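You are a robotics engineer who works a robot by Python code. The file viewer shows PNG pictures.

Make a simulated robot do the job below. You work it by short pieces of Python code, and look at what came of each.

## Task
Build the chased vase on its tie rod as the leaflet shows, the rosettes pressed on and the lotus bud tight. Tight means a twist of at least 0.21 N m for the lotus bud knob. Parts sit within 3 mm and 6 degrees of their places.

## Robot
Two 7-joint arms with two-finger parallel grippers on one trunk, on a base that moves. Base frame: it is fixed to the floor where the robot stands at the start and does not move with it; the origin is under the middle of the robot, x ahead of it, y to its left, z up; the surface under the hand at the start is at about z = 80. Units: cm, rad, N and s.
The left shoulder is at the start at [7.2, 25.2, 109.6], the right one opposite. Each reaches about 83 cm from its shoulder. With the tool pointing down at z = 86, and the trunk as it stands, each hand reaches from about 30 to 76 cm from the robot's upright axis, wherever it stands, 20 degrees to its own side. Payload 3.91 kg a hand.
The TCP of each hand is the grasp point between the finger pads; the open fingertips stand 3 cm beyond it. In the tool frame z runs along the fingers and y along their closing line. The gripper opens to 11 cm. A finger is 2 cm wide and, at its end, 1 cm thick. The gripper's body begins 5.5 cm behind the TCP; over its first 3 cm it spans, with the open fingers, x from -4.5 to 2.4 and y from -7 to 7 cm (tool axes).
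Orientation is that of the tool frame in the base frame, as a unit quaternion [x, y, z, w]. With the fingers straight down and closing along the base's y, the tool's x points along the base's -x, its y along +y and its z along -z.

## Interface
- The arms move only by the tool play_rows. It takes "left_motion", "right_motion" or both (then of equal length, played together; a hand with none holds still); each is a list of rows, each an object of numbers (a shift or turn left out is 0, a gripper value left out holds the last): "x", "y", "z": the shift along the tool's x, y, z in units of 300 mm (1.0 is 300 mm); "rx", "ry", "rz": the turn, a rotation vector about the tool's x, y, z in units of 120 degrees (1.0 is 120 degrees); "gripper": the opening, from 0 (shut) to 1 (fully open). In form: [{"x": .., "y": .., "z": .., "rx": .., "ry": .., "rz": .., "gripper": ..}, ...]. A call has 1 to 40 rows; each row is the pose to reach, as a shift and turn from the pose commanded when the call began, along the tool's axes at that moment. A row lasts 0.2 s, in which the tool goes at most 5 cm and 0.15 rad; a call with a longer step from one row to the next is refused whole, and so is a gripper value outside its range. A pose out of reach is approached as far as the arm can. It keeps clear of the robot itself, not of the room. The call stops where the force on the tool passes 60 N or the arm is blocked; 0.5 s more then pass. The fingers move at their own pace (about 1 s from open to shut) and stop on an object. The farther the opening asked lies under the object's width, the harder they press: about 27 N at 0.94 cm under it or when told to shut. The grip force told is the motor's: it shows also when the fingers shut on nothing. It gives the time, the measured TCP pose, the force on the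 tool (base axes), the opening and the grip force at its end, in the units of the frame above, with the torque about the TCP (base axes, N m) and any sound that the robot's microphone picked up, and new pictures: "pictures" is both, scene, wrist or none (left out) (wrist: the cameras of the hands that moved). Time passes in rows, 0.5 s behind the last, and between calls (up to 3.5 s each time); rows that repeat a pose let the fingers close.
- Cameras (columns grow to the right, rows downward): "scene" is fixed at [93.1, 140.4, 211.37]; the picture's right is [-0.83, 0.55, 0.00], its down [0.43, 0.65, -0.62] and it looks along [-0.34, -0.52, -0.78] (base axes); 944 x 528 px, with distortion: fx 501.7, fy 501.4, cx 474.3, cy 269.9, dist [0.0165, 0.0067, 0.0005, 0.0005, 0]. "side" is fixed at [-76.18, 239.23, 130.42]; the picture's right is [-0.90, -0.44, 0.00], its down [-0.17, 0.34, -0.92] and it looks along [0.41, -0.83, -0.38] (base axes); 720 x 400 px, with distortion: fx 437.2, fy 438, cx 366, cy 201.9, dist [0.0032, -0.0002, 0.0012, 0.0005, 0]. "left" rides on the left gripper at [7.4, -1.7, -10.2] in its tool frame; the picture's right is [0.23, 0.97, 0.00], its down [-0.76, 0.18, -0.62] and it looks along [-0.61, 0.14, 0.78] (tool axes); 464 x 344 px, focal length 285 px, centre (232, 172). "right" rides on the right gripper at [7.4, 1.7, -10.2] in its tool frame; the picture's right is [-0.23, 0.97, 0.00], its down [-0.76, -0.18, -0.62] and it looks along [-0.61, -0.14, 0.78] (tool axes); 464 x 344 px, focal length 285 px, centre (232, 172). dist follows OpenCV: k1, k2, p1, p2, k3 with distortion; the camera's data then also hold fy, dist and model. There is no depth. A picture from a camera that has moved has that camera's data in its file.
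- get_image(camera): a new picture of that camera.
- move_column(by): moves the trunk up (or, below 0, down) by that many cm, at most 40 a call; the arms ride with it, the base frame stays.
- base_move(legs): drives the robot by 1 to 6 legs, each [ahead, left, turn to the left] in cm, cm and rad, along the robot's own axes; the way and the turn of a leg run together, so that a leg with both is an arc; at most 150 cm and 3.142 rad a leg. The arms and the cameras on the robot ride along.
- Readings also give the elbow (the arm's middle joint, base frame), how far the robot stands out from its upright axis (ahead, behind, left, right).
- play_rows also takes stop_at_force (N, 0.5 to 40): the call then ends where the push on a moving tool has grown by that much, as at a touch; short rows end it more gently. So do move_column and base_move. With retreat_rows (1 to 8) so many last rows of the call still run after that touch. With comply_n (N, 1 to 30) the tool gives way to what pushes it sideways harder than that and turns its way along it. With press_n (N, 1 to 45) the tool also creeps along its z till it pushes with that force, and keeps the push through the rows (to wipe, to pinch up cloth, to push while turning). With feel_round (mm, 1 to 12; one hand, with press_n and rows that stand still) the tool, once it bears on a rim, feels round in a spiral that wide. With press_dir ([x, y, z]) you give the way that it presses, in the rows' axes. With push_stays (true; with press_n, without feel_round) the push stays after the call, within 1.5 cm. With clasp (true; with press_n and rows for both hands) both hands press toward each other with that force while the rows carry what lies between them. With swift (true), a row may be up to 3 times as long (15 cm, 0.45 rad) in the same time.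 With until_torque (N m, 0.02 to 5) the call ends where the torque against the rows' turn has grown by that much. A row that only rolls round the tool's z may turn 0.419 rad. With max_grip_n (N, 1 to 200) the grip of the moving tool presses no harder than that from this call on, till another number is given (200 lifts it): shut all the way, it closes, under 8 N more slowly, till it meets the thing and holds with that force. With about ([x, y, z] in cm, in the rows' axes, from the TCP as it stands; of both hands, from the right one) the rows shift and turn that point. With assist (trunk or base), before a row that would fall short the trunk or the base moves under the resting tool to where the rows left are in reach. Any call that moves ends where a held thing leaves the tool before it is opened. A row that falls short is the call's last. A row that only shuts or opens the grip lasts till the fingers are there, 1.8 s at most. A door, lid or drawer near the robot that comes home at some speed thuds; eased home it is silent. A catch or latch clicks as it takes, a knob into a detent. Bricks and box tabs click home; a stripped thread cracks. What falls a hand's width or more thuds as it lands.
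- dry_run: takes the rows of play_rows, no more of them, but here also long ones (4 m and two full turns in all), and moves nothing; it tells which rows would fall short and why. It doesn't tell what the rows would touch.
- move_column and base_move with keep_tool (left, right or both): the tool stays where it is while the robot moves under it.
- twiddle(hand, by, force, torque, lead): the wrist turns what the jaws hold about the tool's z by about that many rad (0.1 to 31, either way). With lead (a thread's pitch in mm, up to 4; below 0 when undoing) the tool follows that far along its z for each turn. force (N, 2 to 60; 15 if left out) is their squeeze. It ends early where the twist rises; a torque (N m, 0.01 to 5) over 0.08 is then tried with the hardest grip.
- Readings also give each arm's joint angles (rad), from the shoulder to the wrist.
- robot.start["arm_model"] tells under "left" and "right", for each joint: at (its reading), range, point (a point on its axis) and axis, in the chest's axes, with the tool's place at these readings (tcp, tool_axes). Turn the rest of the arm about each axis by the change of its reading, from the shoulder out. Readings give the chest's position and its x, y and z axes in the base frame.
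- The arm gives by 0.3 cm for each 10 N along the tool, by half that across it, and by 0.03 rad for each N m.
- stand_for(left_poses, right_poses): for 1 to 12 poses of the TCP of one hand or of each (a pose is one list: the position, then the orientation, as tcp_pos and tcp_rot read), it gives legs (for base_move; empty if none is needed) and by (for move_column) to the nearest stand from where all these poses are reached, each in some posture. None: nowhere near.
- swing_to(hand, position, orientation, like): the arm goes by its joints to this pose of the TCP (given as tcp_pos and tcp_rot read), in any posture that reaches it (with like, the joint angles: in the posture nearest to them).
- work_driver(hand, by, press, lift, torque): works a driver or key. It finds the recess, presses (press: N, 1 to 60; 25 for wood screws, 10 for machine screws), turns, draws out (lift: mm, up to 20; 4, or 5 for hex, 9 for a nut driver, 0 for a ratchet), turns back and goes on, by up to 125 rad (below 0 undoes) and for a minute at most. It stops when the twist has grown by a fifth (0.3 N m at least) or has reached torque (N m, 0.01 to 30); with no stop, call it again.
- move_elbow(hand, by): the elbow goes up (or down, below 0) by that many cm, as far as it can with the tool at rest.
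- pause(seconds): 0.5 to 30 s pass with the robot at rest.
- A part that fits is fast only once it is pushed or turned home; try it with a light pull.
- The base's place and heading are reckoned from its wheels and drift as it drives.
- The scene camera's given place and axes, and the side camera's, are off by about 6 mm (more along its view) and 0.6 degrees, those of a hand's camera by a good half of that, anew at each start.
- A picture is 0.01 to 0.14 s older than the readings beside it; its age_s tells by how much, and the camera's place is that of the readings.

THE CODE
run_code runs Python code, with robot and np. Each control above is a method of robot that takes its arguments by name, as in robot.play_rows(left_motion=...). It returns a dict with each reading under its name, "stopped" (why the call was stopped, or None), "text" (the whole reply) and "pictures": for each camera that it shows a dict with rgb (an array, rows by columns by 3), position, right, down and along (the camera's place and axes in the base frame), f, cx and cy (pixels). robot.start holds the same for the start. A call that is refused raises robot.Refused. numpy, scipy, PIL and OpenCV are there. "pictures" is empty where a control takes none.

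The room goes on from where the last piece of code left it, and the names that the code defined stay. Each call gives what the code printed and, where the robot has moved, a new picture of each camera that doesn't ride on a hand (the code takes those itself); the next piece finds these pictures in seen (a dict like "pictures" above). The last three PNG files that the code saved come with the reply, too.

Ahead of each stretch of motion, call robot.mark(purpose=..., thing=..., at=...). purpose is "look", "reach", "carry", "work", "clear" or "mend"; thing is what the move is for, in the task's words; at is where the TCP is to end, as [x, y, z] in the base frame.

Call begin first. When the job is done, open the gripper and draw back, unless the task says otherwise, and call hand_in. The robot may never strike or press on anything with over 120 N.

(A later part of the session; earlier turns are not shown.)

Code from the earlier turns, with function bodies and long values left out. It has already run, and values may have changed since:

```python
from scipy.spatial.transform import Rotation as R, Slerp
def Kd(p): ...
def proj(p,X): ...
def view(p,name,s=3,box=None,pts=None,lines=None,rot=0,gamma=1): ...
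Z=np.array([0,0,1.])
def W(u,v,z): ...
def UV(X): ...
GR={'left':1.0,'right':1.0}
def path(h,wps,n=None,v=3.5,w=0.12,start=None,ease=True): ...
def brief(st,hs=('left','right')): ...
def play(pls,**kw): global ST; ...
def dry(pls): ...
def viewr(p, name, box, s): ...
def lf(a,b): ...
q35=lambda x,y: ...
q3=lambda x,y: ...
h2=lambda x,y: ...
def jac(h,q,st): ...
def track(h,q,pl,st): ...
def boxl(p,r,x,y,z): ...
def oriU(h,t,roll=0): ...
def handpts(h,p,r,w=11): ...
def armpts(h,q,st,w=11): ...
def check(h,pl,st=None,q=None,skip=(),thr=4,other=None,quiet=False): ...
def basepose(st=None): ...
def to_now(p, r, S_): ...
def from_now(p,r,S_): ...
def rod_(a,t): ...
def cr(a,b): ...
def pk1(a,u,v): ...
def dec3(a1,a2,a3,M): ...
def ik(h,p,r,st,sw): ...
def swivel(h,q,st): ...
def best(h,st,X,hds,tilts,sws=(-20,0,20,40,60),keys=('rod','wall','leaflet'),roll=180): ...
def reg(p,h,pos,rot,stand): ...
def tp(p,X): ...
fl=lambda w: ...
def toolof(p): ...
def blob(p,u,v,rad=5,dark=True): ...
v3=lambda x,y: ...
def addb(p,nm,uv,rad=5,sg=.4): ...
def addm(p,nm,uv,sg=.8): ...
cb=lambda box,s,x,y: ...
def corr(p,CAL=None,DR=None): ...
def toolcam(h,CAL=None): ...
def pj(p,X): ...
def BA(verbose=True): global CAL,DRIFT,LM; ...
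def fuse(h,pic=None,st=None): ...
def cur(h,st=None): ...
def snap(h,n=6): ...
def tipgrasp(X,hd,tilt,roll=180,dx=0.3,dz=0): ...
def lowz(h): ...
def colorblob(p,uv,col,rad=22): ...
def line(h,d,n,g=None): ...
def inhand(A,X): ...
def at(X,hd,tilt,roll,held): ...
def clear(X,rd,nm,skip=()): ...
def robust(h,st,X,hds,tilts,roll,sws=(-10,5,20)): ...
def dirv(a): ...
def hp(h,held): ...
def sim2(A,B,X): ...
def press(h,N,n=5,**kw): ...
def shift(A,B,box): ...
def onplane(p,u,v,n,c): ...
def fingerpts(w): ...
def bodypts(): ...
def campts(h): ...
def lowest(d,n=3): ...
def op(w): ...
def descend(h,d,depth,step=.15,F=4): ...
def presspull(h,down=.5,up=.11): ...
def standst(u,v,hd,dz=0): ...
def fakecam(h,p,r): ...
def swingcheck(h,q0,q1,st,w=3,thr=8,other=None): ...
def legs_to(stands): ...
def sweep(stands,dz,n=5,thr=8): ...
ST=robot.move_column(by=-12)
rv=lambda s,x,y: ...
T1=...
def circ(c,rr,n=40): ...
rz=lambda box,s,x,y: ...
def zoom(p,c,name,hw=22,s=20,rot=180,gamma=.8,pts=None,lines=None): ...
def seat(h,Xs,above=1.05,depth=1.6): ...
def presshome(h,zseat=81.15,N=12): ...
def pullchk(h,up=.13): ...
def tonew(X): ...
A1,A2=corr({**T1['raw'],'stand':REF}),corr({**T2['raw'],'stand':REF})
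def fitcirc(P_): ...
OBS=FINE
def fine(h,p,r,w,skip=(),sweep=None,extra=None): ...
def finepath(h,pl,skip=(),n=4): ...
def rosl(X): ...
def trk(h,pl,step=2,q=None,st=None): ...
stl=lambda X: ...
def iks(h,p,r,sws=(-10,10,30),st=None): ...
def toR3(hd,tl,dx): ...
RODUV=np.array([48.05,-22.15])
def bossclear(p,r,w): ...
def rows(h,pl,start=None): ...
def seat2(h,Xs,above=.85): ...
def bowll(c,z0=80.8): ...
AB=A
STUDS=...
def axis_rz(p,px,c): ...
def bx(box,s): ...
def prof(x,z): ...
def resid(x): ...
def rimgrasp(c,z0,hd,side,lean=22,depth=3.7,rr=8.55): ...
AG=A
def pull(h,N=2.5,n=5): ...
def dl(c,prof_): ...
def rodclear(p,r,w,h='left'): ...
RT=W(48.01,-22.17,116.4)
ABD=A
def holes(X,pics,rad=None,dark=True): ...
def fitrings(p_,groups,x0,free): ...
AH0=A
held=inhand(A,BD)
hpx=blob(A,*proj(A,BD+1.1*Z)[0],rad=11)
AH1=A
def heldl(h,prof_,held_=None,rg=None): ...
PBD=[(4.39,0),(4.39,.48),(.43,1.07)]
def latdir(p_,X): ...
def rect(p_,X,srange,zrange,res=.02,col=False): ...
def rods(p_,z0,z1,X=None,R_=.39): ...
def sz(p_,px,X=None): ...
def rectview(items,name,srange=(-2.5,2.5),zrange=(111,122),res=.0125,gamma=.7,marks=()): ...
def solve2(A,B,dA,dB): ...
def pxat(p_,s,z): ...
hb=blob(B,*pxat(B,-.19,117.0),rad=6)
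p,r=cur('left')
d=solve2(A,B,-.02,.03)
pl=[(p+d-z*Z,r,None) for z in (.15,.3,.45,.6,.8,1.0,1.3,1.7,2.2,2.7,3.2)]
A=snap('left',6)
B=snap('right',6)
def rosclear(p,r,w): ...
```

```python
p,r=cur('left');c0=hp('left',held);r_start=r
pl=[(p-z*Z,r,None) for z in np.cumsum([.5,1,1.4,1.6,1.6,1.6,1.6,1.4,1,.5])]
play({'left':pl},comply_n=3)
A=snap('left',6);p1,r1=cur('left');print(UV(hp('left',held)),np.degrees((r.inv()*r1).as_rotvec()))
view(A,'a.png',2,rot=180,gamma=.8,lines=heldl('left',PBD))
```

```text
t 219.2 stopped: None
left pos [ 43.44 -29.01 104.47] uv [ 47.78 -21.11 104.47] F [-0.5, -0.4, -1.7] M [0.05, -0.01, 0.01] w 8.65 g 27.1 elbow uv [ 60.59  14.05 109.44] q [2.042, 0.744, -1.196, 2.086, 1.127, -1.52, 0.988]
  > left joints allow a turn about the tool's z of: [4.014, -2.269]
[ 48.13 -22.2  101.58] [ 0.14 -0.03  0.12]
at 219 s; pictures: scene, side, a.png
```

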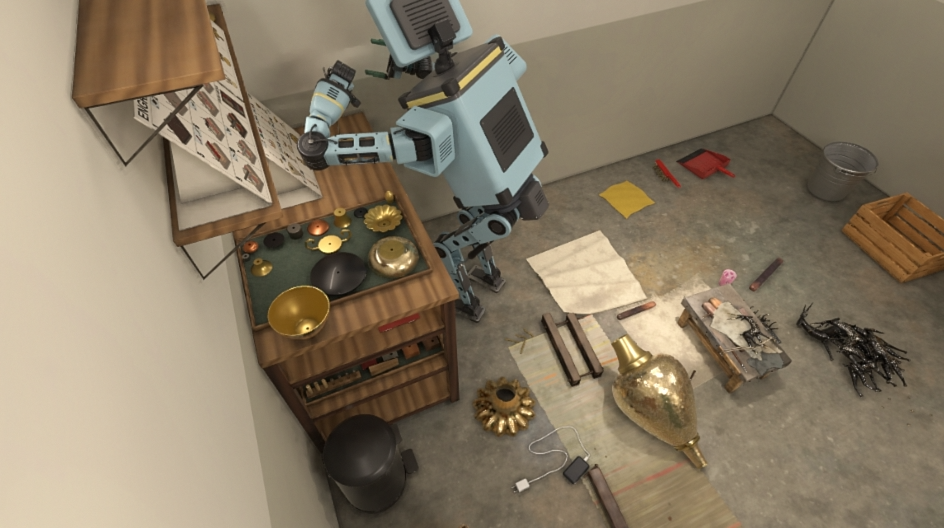

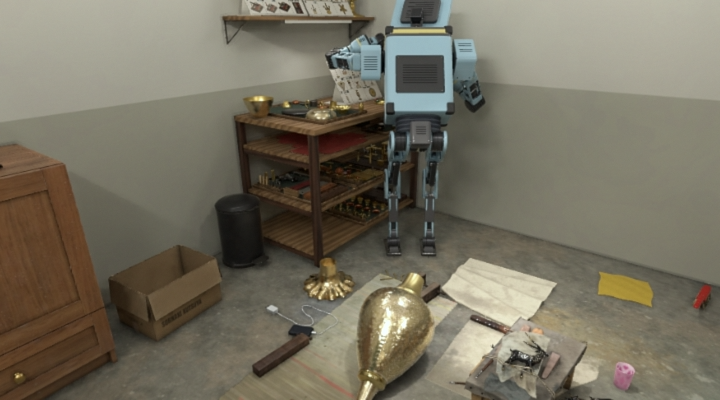

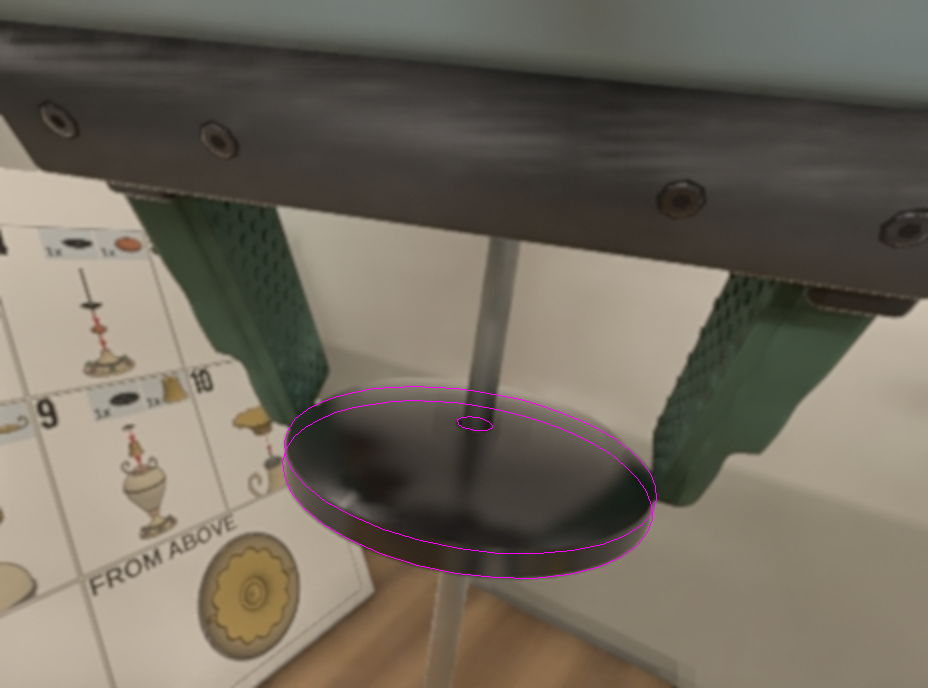

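```python
def slide(h,zend,turn=0,step=1.7,dxy=(0,0),comply=3):
    p,r=cur(h);c=hp(h,held);D=c[2]-zend;n=int(np.ceil(D/step))+2;k=np.ones(n)
    if n>=5:k[0]=.35;k[1]=.7;k[-1]=.3;k[-2]=.65
    s=np.cumsum(k)/k.sum();pl=[]
    for x in s:
        rr_=R.from_euler('z',turn*x,degrees=True)*r;pl.append((c-D*x*Z+W(dxy[0],dxy[1],0)*x-rr_.apply(held),rr_,None))
    check(h,pl,thr=3,skip=('stack',));play({h:pl},comply_n=comply);A=snap(h,4);print('held at',UV(hp(h,held)));return A
A=slide('left',82.8,turn=15,dxy=(-.08,.02))
if ST['stopped'] is None:
    play({'left':line('left',-1.5*Z,8)},stop_at_force=3.5)
    A=snap('left',6);print('held at',UV(hp('left',held)))
view(A,'a.png',2,rot=180,gamma=.8,lines=heldl('left',PBD))
```

```text
left n 14 err 0.01 0.000 q [ 1.72  0.69 -1.44  2.08  0.6  -1.45  1.36] margin 0.38 j4 dq 0.04 elb [ 59.  14. 100.] {'rod': (0.0, 'finger', 0)}
t 222.6 stopped: None
left pos [ 43.13 -29.03  85.76] uv [ 47.48 -21.18  85.76] F [-0.2, -0.9, -2.0] M [-0.04, 0.09, -0.05] w 8.65 g 27.0 elbow uv [58.49 13.96 99.22] q [1.682, 0.681, -1.391, 2.08, 0.592, -1.484, 1.333]
  > left joints allow a turn about the tool's z of: [5.061, -2.967]
held at [ 48.17 -22.14  82.85]
t 224.5 stopped: stopped in row 7 (left hand): the force on the tool changed by as much as was asked; the commanded pose now lies on the row's line, as far along as the tool got
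left pos [ 43.07 -29.02  84.94] uv [ 47.42 -21.18  84.94] F [-0.7, 0.1, 0.7] M [0.01, 0.01, 0.01] w 8.65 g 26.8 elbow uv [58.93 13.96 98.63] q [1.665, 0.681, -1.396, 2.073, 0.571, -1.47, 1.333]
  > left joints allow a turn about the tool's z of: [5.061, -2.967]
  > stopped in row 7 (left hand): the force on the tool changed by as much as was asked; the commanded pose now lies on the row's line, as far along as the tool got
held at [ 48.08 -22.16  82.01]
at 224 s; pictures: scene, side, a.png
```

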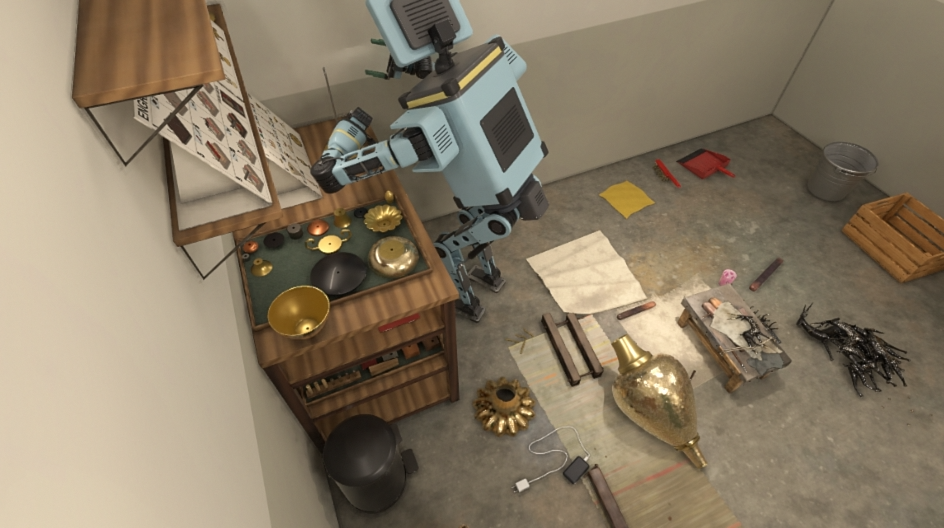

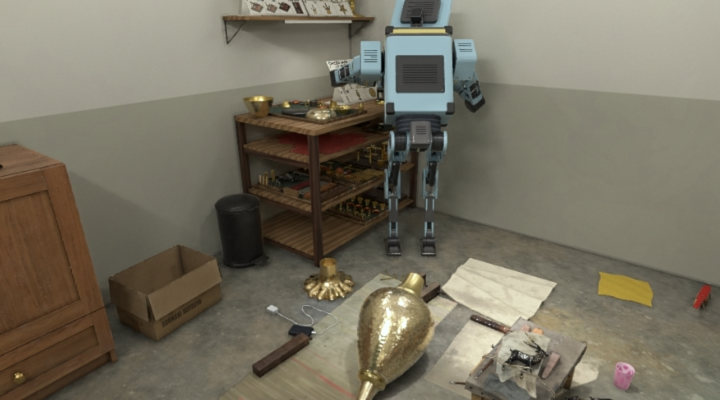

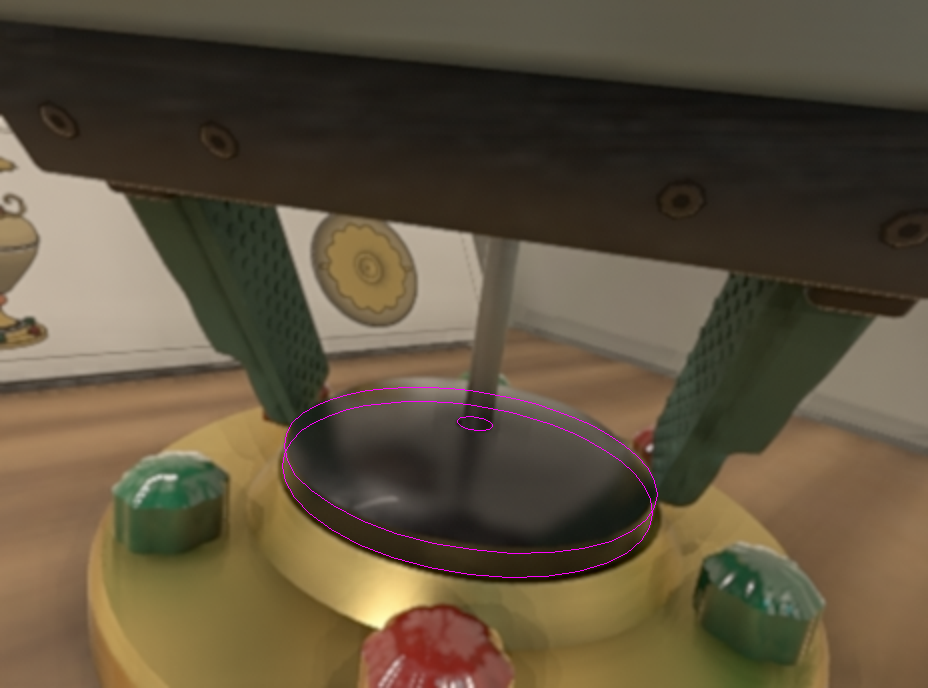

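```python
PH={}
for nm,X,pics in (('bell',W(88.7,28.85,84.3),[AG,AB,T1,A2,ABD]),('bead',W(90.8,18.9,83.1),[T1,ABD]),('saucer',W(82.96,18.87,82.1),[AB,T1,AH1]),('cyl',W(75.45,18.37,84.4),[T1,ABD]),('spacer',W(92.9,23,82.5),[AG,T1])):
    print(nm);PH[nm]=holes(X,pics)
zoom(AH0,proj(AH0,W(88.7,28.85,82.5))[0],'a.png',hw=50,s=9,gamma=.7)
view(ABD,'b.png',4.5,box=(0,60,220,190),rot=180,gamma=.7)
view(AH1,'c.png',4.5,box=(0,0,220,130),rot=180,gamma=.7)
```

```text
bell
tri [88.83 28.93 84.13] [[-0.8, -3.2], [0.0, 0.8], [0.2, 0.8], [-0.8, 0.5], [0.8, -1.1]]
[[89.01, 28.94], [88.73, 29.0], [88.65, 28.86], [88.72, 28.95], [89.32, 28.83]]
bead
tri [90.53 18.95 82.81] [[-0.1, -0.1], [0.1, 0.1]]
[[90.55, 18.96], [90.49, 18.95]]
saucer
tri [82.73 18.97 81.96] [[-0.5, 1.0], [0.4, 0.4], [0.5, -1.5]]
[[82.67, 19.11], [82.69, 18.93], [82.91, 18.85]]
cyl
tri [75.22 18.47 84.48] [[0.2, 0.7], [-1.0, -1.0]]
[[75.15, 18.44], [75.33, 18.43]]
spacer
tri [92.79 23.05 82.2 ] [[0.5, -1.3], [-0.2, 0.5]]
[[92.91, 22.97], [92.65, 23.06]]
at 224 s; pictures: a.png, b.png, c.png
```

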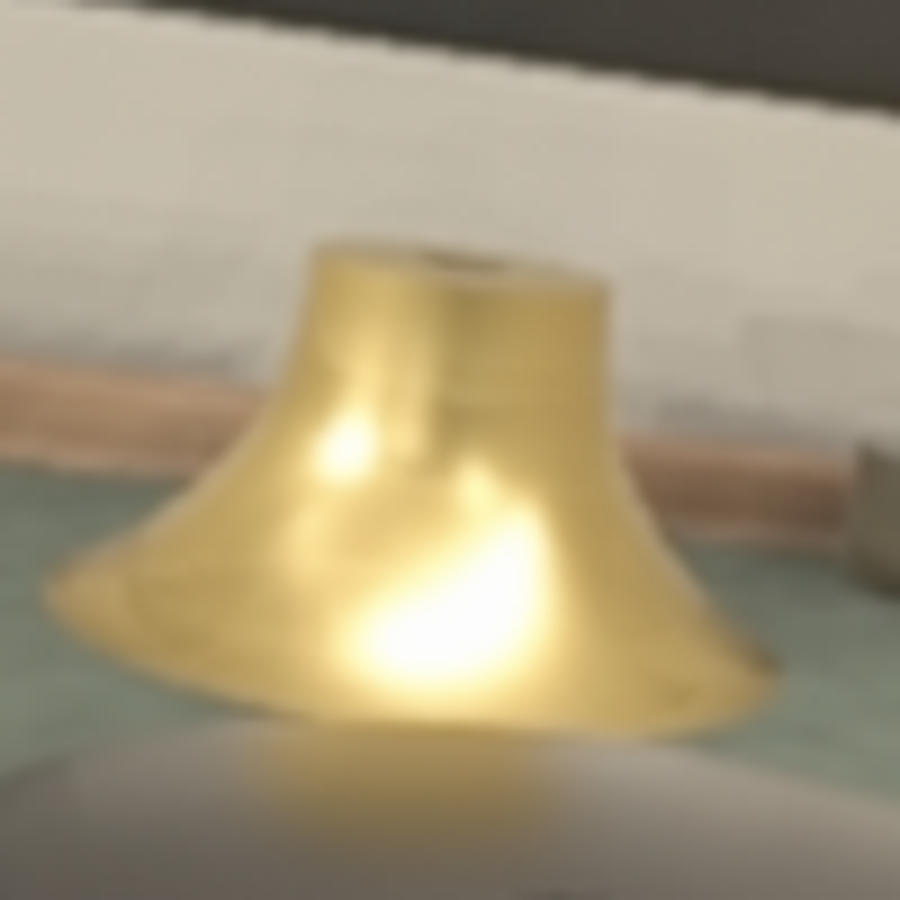

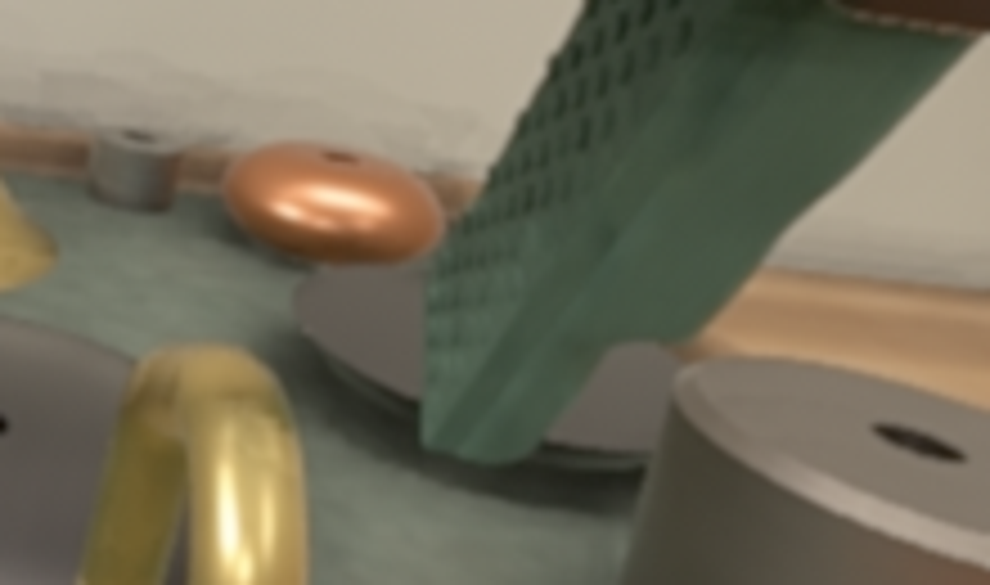

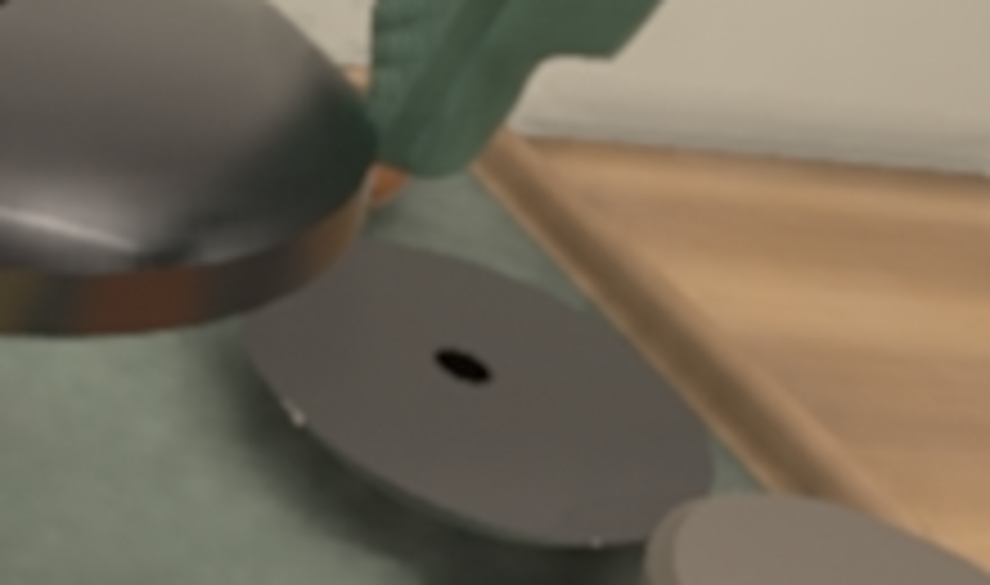

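```python
for k in('blkdome',):OBS.pop(k,None)
BELL=W(88.85,28.93,80.8)
p0,r0=cur('left');az0=r0.apply([0,0,1]);g=9.6/11;GR['left']=g;G=3.9/11
pg,rg_=tipgrasp(BELL+2.45*Z,-10,39,0,dx=.15);az=rg_.apply([0,0,1])
wps=[(p0-az0*2+.5*Z,r0,g),(p0-az0*7+Z+W(1,0,0),r0,g),(W(56,-2,94),oriU(-62,26,0),.7),(W(73,16,95),oriU(-35,28,0),.45),(pg-az*8,oriU(-13,38,0),G),(pg-az*4,rg_,G)]
pl=[(p0,r0,g)]+path('left',wps,v=4.2,w=.13);print(len(pl))
trk('left',pl,4);finepath('left',pl+[(pg,rg_,G)],skip=('bell','belltop'));check('left',pl[3:],thr=5)
print(dry({'left':pl+[(pg,rg_,G)]}))
```

```text
21
0 [ 47. -21.  85.] [ 1.66  0.68 -1.4   2.07  0.57 -1.47  1.33] sw -13 d 38 e 0.0 [58. 14. 99.]
4 [ 47. -14.  92.] [ 1.76  0.84 -1.27  2.34  0.83 -1.62  1.32] sw -12 d 31 e 0.0 [ 61.  18. 103.]
8 [57. -0. 94.] [ 1.75  1.45 -1.15  2.38  1.26 -1.34  0.83] sw -4 d 30 e 0.0 [ 59.  37. 109.]
12 [69. 11. 95.] [ 1.72  1.81 -1.19  2.21  1.36 -1.15  0.68] sw 4 d 34 e 0.0 [ 52.  46. 113.]
16 [78. 25. 94.] [ 1.72  2.03 -1.35  1.96  1.35 -0.91  0.61] sw 11 d 41 e 0.0 [ 47.  50. 115.]
20 [85. 30. 89.] [ 1.72  1.93 -1.51  1.73  1.14 -0.72  0.85] sw 17 d 46 e 0.0 [ 49.  49. 113.]
[('h2', (2.32, 21)), ('spacer', (3.92, 21)), ('trayrim', (4.05, 21)), ('back', (4.39, 21))]
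left n 18 err 0.02 0.000 q [ 1.72  1.93 -1.51  1.73  1.14 -0.72  0.85] margin 0.11 j4 dq 0.20 elb [ 49.  49. 113.] {'leaflet': (4.7, 'finger', 7), 'belltop': (4.9, 'finger', 17)}
every row is in reach
at 224 s; pictures: scene, side
```

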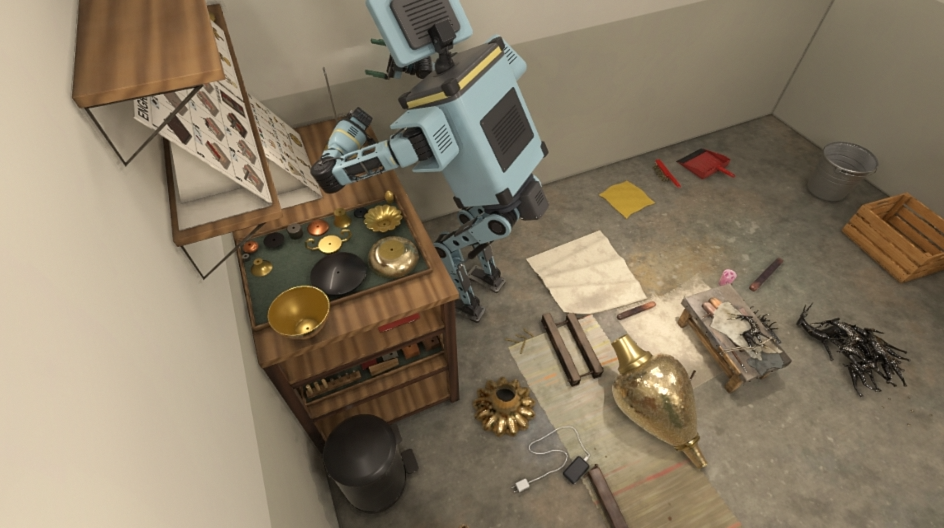

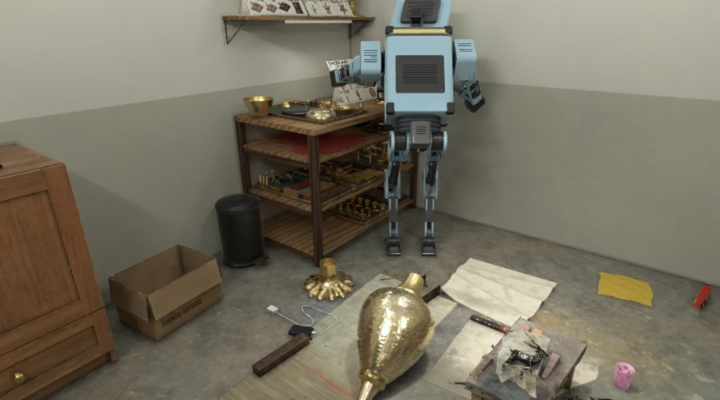

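```python
robot.mark(purpose='reach',thing='gold bell',at=pg.tolist())
play({'left':pl})
A=snap('left',8);ABL=A
PBELL=[(3.35,0),(1.45,2.3),(1.35,3.35),(.43,3.35)]
view(A,'a.png',2.5,rot=180,gamma=.8,lines=dl(BELL,PBELL))
holes(BELL+3.35*Z,[A,AG,AB,T1,A2])
```

```text
t 229.4 stopped: None
left pos [88.89 14.77 89.47] uv [85.03 29.83 89.47] F [-0.4, 0.1, 0.1] M [0.0, -0.01, -0.01] w 3.92 g 0.1 elbow uv [ 49.34  48.78 113.21] q [1.712, 1.937, -1.503, 1.73, 1.155, -0.726, 0.831]
  > left joints allow a turn about the tool's z of: [6.283, -2.269]
tri [88.92 28.93 84.05] [[0.6, -1.6], [0.0, -2.7], [0.4, 0.8], [0.1, 0.7], [-0.7, 0.1]]
[[89.13, 28.89], [89.09, 28.91], [88.8, 28.97], [88.75, 28.88], [88.86, 28.96]]
at 229 s; pictures: scene, side, a.png
```

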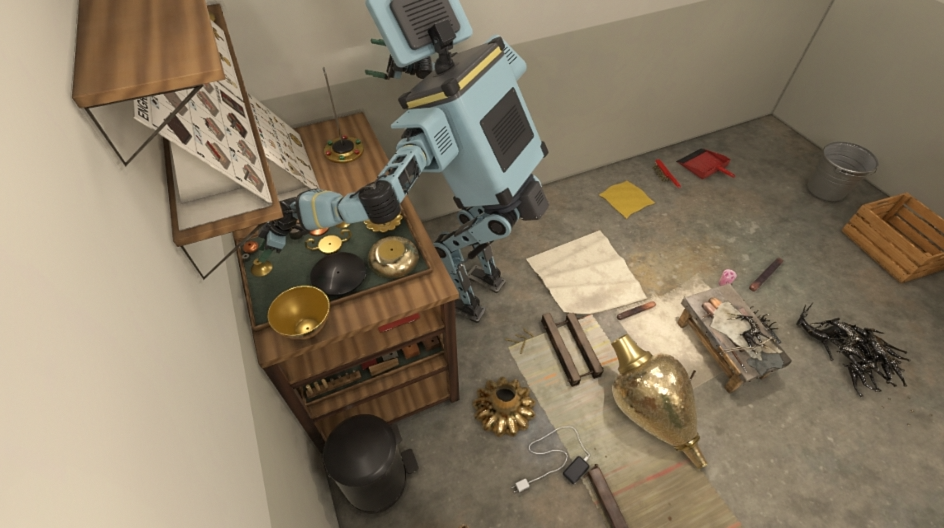

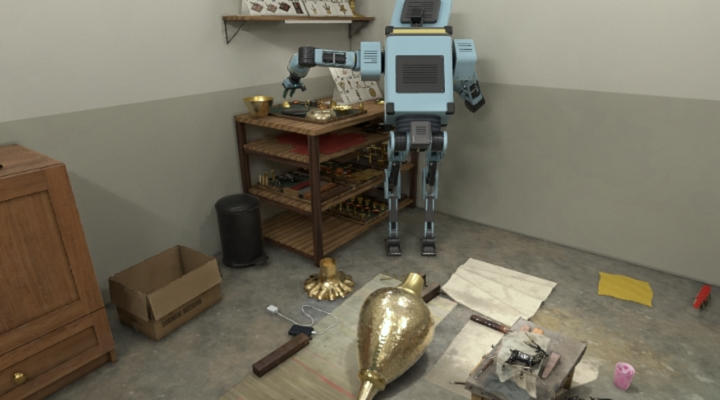

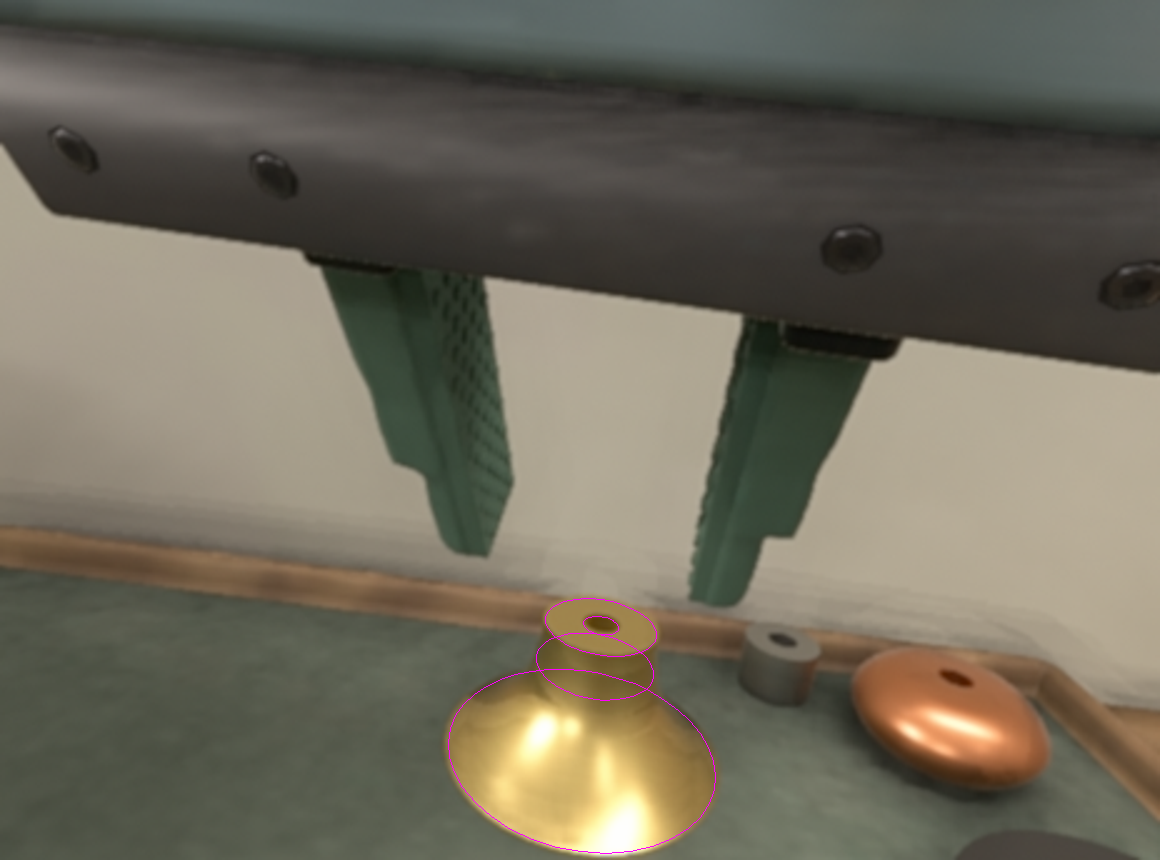

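```python
BELL=W(88.88,28.92,80.8)
pg,rg_=tipgrasp(BELL+2.45*Z,-10,39,0,dx=.12);az=rg_.apply([0,0,1])
play({'left':path('left',[(pg-az*1.8,rg_),(pg,rg_)],v=1.0)},stop_at_force=4)
A=snap('left',4);print(lowz('left'),inhand(A,BELL+2.45*Z))
if ST['stopped'] is None:
    p,r=cur('left');play({'left':[(p,r,0.0)]})
    A=snap('left',8);held=inhand(A,BELL);print(held,lowz('left'));held[1]=0
    view(A,'b.png',2,rot=180,gamma=.8,lines=dl(BELL,PBELL));hpx=blob(A,*proj(A,BELL+3.35*Z)[0],rad=11);print(hpx)
    p0,r0=cur('left');pa,ra=at(RT+3*Z,-70,39,0,held)
    robot.mark(purpose='carry',thing='gold bell',at=pa.tolist())
    play({'left':path('left',[(p0+2*Z+W(-.2,0,0),r0),(p0+6*Z+W(-2,-.5,0),r0)],v=2)})
    A=snap('left',8);print(blob(A,*hpx,rad=11))
view(A,'a.png',2,rot=180,gamma=.8,lines=heldl('left',PBELL))
```

```text
t 231.7 stopped: None
left pos [91.54 13.6  86.1 ] uv [87.84 29.14 86.1 ] F [-0.4, 0.1, 0.3] M [0.01, 0.02, 0.0] w 3.92 g 0.1 elbow uv [ 51.91  46.77 111.93] q [1.684, 1.831, -1.555, 1.6, 1.124, -0.644, 0.862]
  > left joints allow a turn about the tool's z of: [4.014, -2.269]
83.21006400747748 [0.95 0.01 2.92]
t 232.3 stopped: None
left pos [91.54 13.6  86.12] uv [87.84 29.14 86.12] F [-0.4, -0.5, 0.1] M [-0.04, -0.02, -0.01] w 3.0 g 27.0 elbow uv [ 51.91  46.77 111.93] q [1.684, 1.831, -1.553, 1.599, 1.126, -0.644, 0.86]
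  > left joints allow a turn about the tool's z of: [4.014, -2.269]
[2.51 0.01 4.83] 83.22623644108096
(np.float64(226.1099527182432), np.float64(131.60008186513494))
t 233.9 stopped: None
left pos [89.29 13.14 92.1 ] uv [85.7 28.3 92.1] F [0.2, 0.1, -1.4] M [0.0, 0.03, -0.01] w 3.0 g 26.7 elbow uv [ 49.61  48.75 112.96] q [1.752, 1.918, -1.447, 1.731, 1.166, -0.822, 0.81]
  > left joints allow a turn about the tool's z of: [6.283, -2.269]
(np.float64(226.20641470084152), np.float64(131.58185856889315))
at 234 s; pictures: scene, side, b.png, a.png
```

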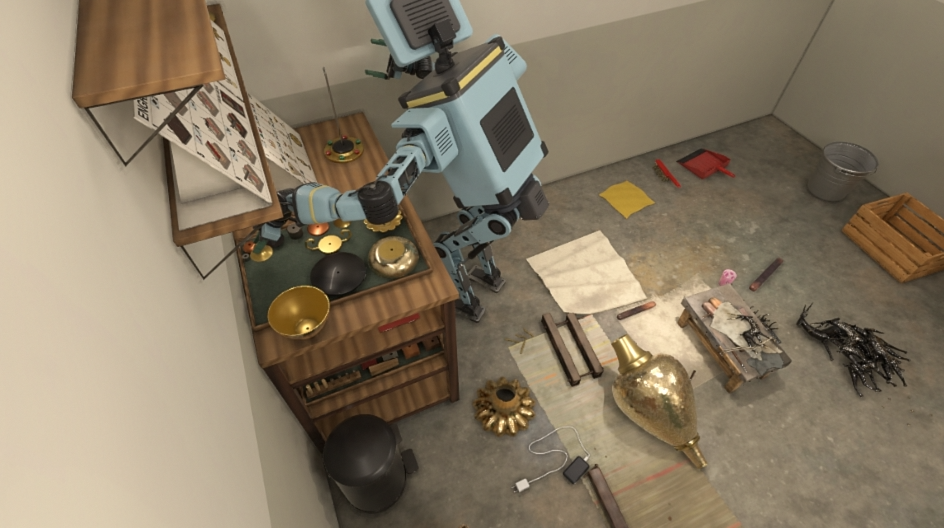

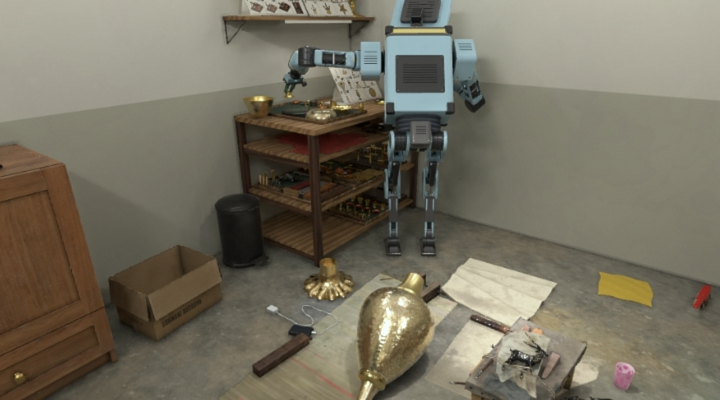

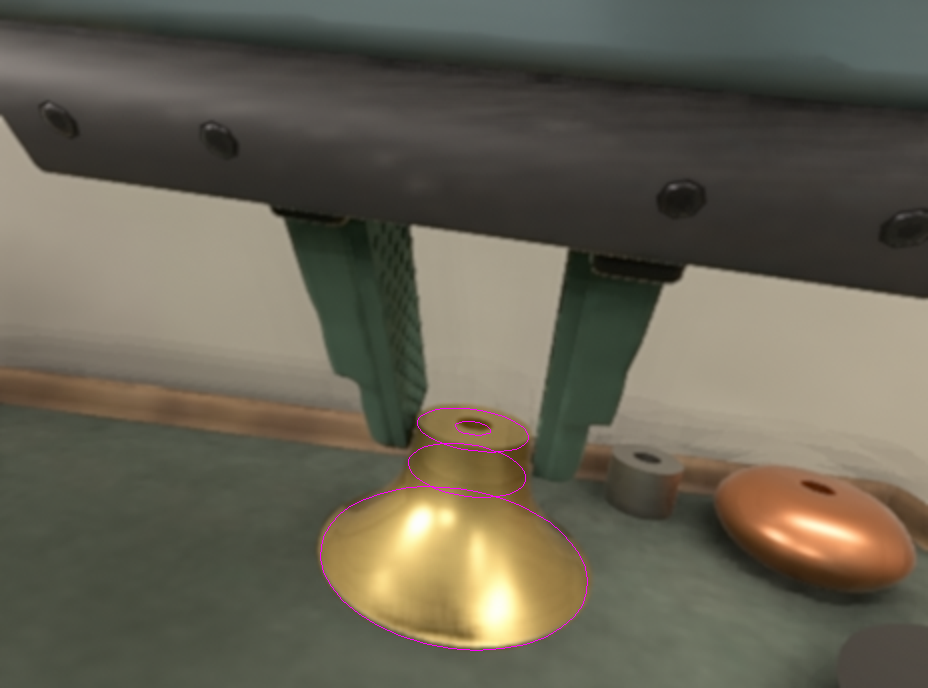

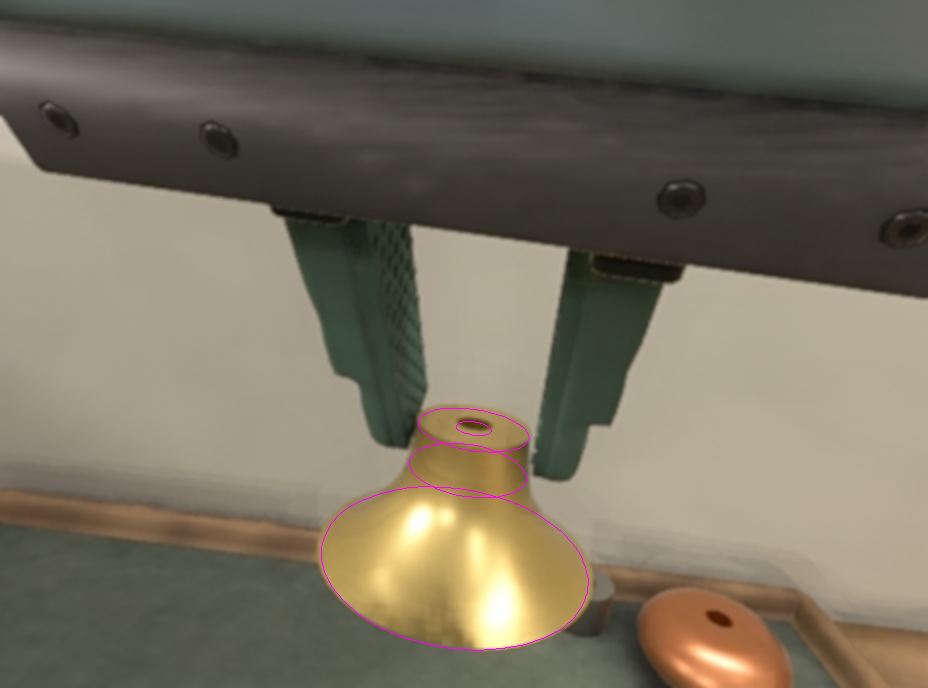

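```python
RTL=W(48.06,-22.2,116.4)
def torod(hd=-73,tilt=39,hov=1.6,first=None,roll=None):
    rf=(lambda h_:oriU(h_,tilt,0)) if roll is None else roll
    ra=rf(hd);pa=RTL+hov*Z-ra.apply(held);dz=pa[2]-121
    wps=(first or [])+[(W(72.5,18,99+dz*.7),rf(hd+36)),(W(61,2,112+dz),rf(hd+9)),(pa+W(2.5,9,1.3),rf(hd-3)),(pa+W(.2,1.2,.7),ra),(pa,ra)]
    pl=path('left',wps,v=4.2,w=.12);check('left',pl,thr=6);t=dry({'left':pl+[(pa-25*Z,ra,None)]});print(t)
    print([UV(p+r.apply(held)).round(1).tolist() for p,r,_ in pl[-6:]]);return pl,t.startswith('every')
pl,ok=torod()
if ok:
    play({'left':pl})
    A=snap('left',10);B=snap('right',10);print(UV(hp('left',held)),blob(A,*hpx,rad=11))
    rectview([A,B],'a.png',srange=(-3.8,3.8),zrange=(111,123),res=.016)
    print('A rod',[rods(A,a,b) for a,b in((114.6,115.6),(112.6,113.8))],'hole',sz(A,hpx));print('B rod',[rods(B,a,b) for a,b in((114.6,115.8),(112.5,114))])
```

```text
left n 20 err 0.02 0.000 q [ 2.31  0.56 -0.94  1.74  1.36 -1.81  0.76] margin 0.12 j6 dq 0.16 elb [ 58.   9. 118.] {'rod': (5.4, 'finger', 19)}
every row is in reach
[[53.6, -8.3, 117.6], [51.6, -11.2, 119.0], [50.0, -14.5, 119.3], [48.8, -18.5, 119.0], [48.2, -21.2, 118.7], [48.1, -22.2, 118.0]]
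t 238.5 stopped: None
left pos [ 43.43 -28.9  123.24] uv [ 47.75 -21.   123.24] F [0.0, 0.7, -1.8] M [0.02, -0.01, 0.0] w 3.0 g 27.5 elbow uv [ 57.86  10.31 119.31] q [2.379, 0.586, -1.035, 1.721, 1.424, -1.747, 0.761]
  > left joints allow a turn about the tool's z of: [3.665, -2.269]
[ 48.11 -22.08 117.95] (np.float64(226.18111439817167), np.float64(131.65505578316834))
A rod [(np.float64(-0.045), np.float64(0.36)), (np.float64(0.08), np.float64(0.36))] hole (-0.125, 121.42)
B rod [(np.float64(-0.15), np.float64(0.36)), (np.float64(-0.16), np.float64(0.36))]
at 238 s; pictures: scene, side, a.png
```

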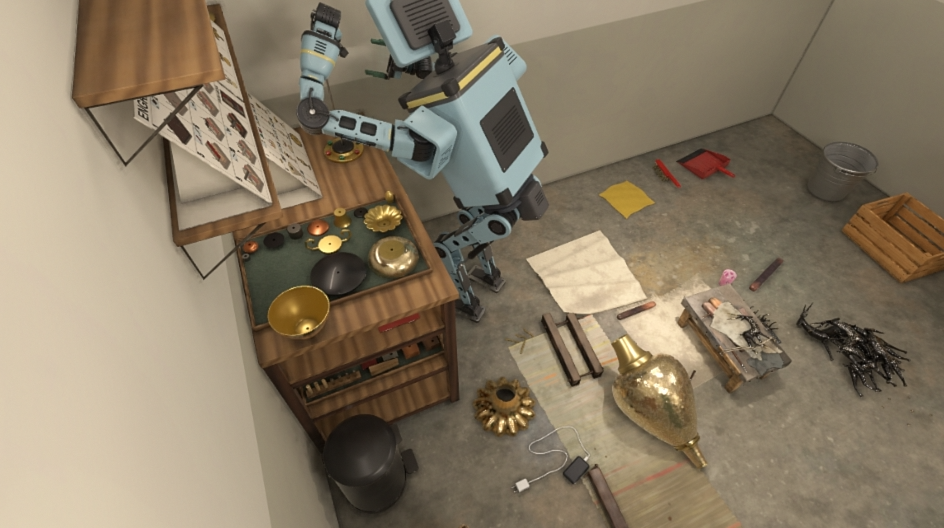

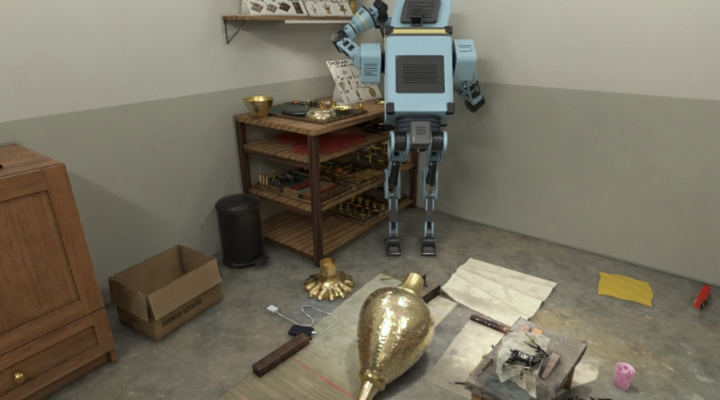

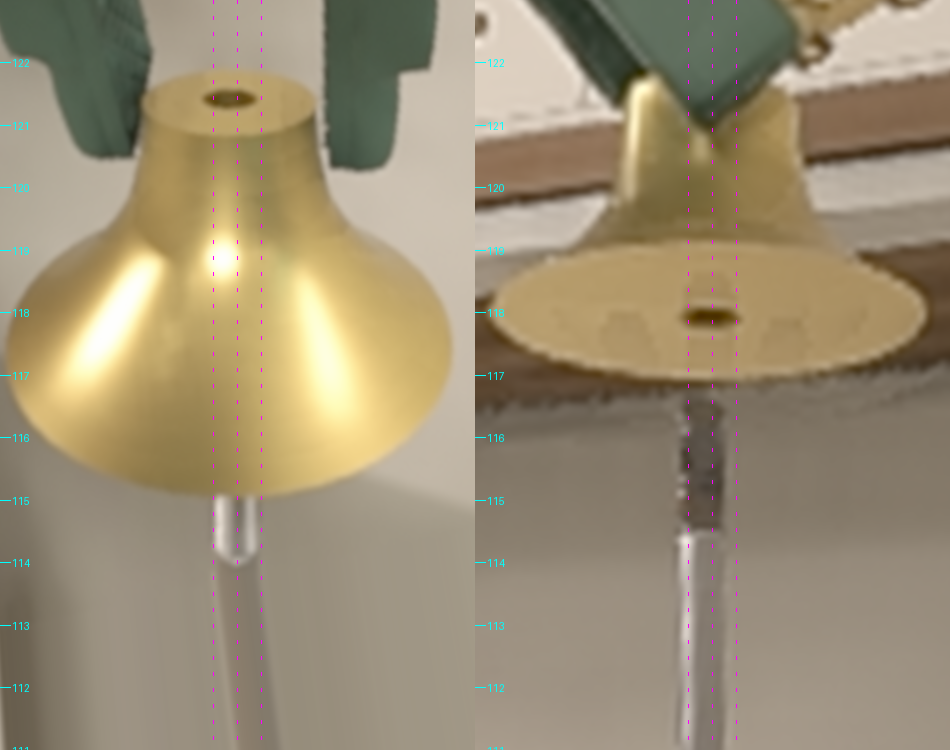

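```python
hb=blob(B,*pxat(B,-.04,117.9),rad=6);print(sz(B,hb),rods(A,114.3,114.9))
d=solve2(A,B,rods(A,114.3,114.9)[0]+.115,-.155-sz(B,hb)[0]);print(UV(d))
p,r=cur('left');dzv=sz(B,hb)[1]-116.85
robot.mark(purpose='carry',thing='gold bell, down the rod',at=(p-35*Z).tolist())
play({'left':path('left',[(p+d-dzv*Z,r)],v=.6,ease=False)})
A=snap('left',10);B=snap('right',10)
hb=blob(B,*pxat(B,-.16,116.9),rad=6)
print('A rod',[rods(A,a,b) for a,b in((113.2,113.9),)],'hole',sz(A,hpx));print('B rod',[rods(B,a,b) for a,b in((114.6,115.5),(112.5,114))],'hole',sz(B,hb))
rectview([A,B],'a.png',srange=(-3.8,3.8),zrange=(111,123),res=.016);print(UV(hp('left',held)))
```

```text
(-0.044, 117.93) (np.float64(-0.04), np.float64(0.36))
[-0.11  0.08  0.  ]
t 239.1 stopped: None
left pos [ 43.47 -28.9  122.21] uv [ 47.79 -21.   122.21] F [-0.4, 0.4, -0.6] M [0.02, -0.01, 0.06] w 3.0 g 26.9 elbow uv [ 58.01  10.74 118.69] q [2.358, 0.599, -1.037, 1.754, 1.415, -1.738, 0.778]
  > left joints allow a turn about the tool's z of: [3.665, -2.269]
A rod [(np.float64(-0.13), np.float64(0.37))] hole (-0.095, 120.3)
B rod [(np.float64(-0.12), np.float64(0.36)), (np.float64(-0.14), np.float64(0.36))] hole (-0.146, 116.49)
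[ 48.06 -22.03 116.86]
at 239 s; pictures: scene, side, a.png
```

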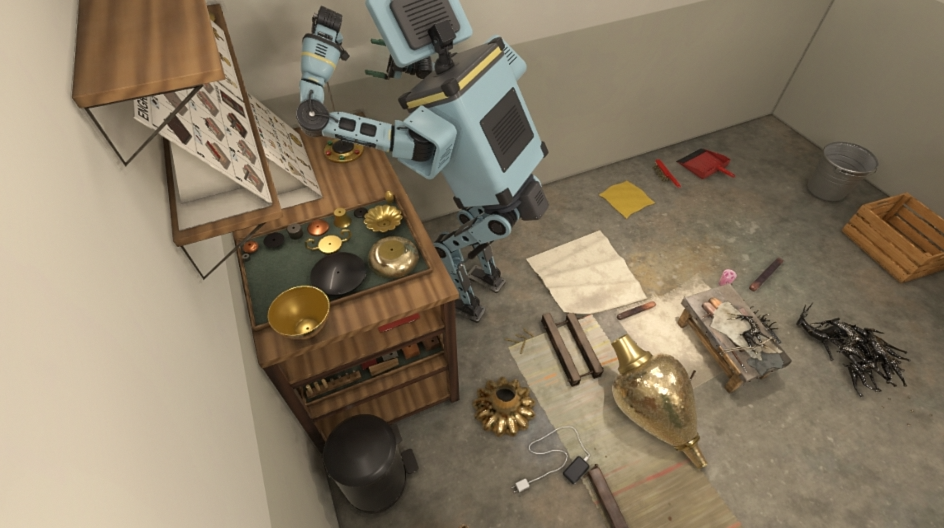

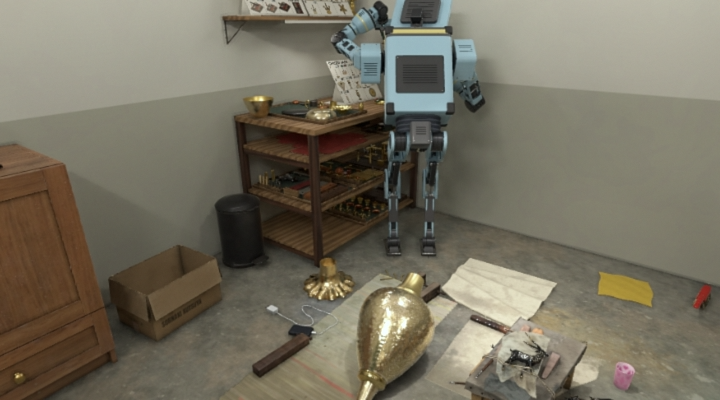

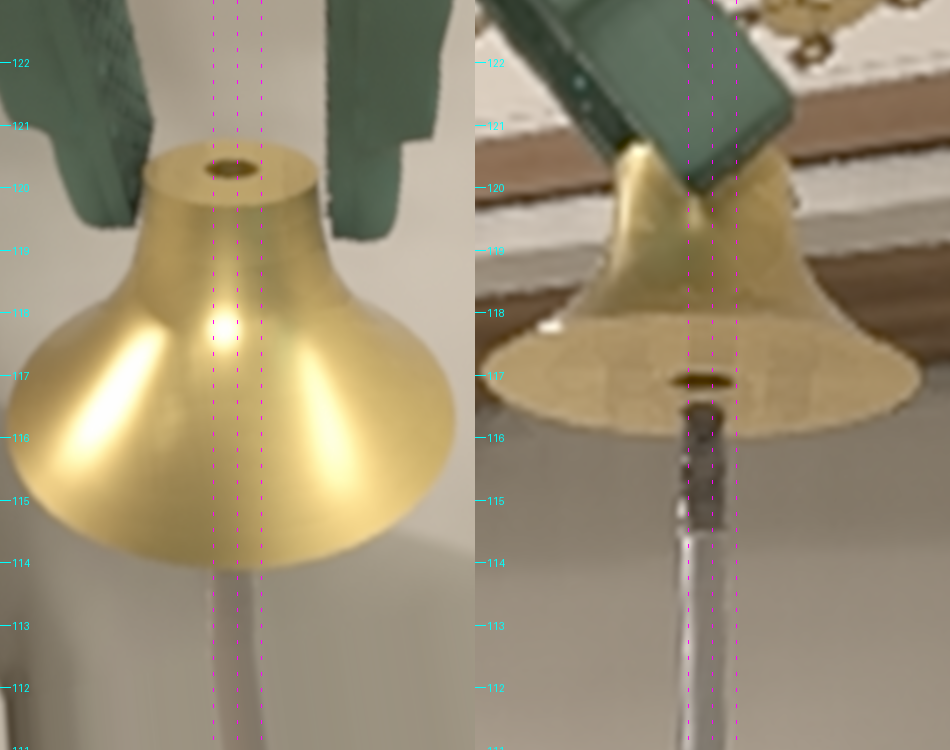

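```python
def enter(h,depth=4.5,d=np.zeros(3),F=3):
    p,r=cur(h);zs=[.15,.3,.45,.6,.8,1.0,1.3,1.7]+list(np.arange(2.2,depth+.01,.5))
    play({h:[(p+d-z*Z,r,None) for z in zs]},stop_at_force=F);A=snap(h,4);print('held at',UV(hp(h,held)));return A
def setdown(h,depth=1.6,F=3.5):
    play({h:line(h,-depth*Z,int(depth/.2))},stop_at_force=F);A=snap(h,6);print('held at',UV(hp(h,held)));return A
A=enter('left',4.7)
if ST['stopped'] is None:
    A=slide('left',83.85,turn=10,dxy=(0,-.05))
    if ST['stopped'] is None: A=setdown('left')
view(A,'a.png',2,rot=180,gamma=.8,lines=heldl('left',PBELL))
```

```text
t 242.3 stopped: None
left pos [ 43.35 -28.95 117.5 ] uv [ 47.68 -21.07 117.5 ] F [0.4, -0.6, -1.9] M [0.01, 0.0, -0.01] w 3.0 g 27.1 elbow uv [ 59.03  11.9  116.14] q [2.271, 0.653, -1.072, 1.873, 1.368, -1.67, 0.829]
  > left joints allow a turn about the tool's z of: [3.84, -2.269]
held at [ 48.   -22.09 112.15]
left n 19 err 0.00 0.000 q [ 1.78  0.74 -1.39  2.11  0.73 -1.39  1.2 ] margin 0.34 j6 dq 0.04 elb [ 60.  15. 102.] {'rod': (0.1, 'finger', 0)}
t 246.5 stopped: None
left pos [ 43.17 -29.06  89.09] uv [ 47.52 -21.21  89.09] F [-2.5, 2.3, -0.5] M [0.05, 0.04, 0.0] w 2.99 g 27.1 elbow uv [ 59.51  14.74 100.72] q [1.719, 0.731, -1.323, 2.11, 0.714, -1.421, 1.166]
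  > left joints allow a turn about the tool's z of: [4.887, -3.142]
held at [ 48.03 -22.2   83.71]
t 247.6 stopped: stopped in row 3 (left hand): the force on the tool changed by as much as was asked; the commanded pose now lies on the row's line, as far along as the tool got
left pos [ 43.35 -29.08  88.8 ] uv [ 47.7  -21.19  88.8 ] F [-1.1, 1.0, -0.9] M [0.0, 0.03, -0.01] w 2.99 g 26.4 elbow uv [ 59.55  14.79 100.62] q [1.714, 0.731, -1.326, 2.11, 0.705, -1.419, 1.168]
  > left joints allow a turn about the tool's z of: [4.887, -3.142]
  > stopped in row 3 (left hand): the force on the tool changed by as much as was asked; the commanded pose now lies on the row's line, as far along as the tool got
held at [ 48.12 -22.16  83.57]
at 248 s; pictures: scene, side, a.png
```

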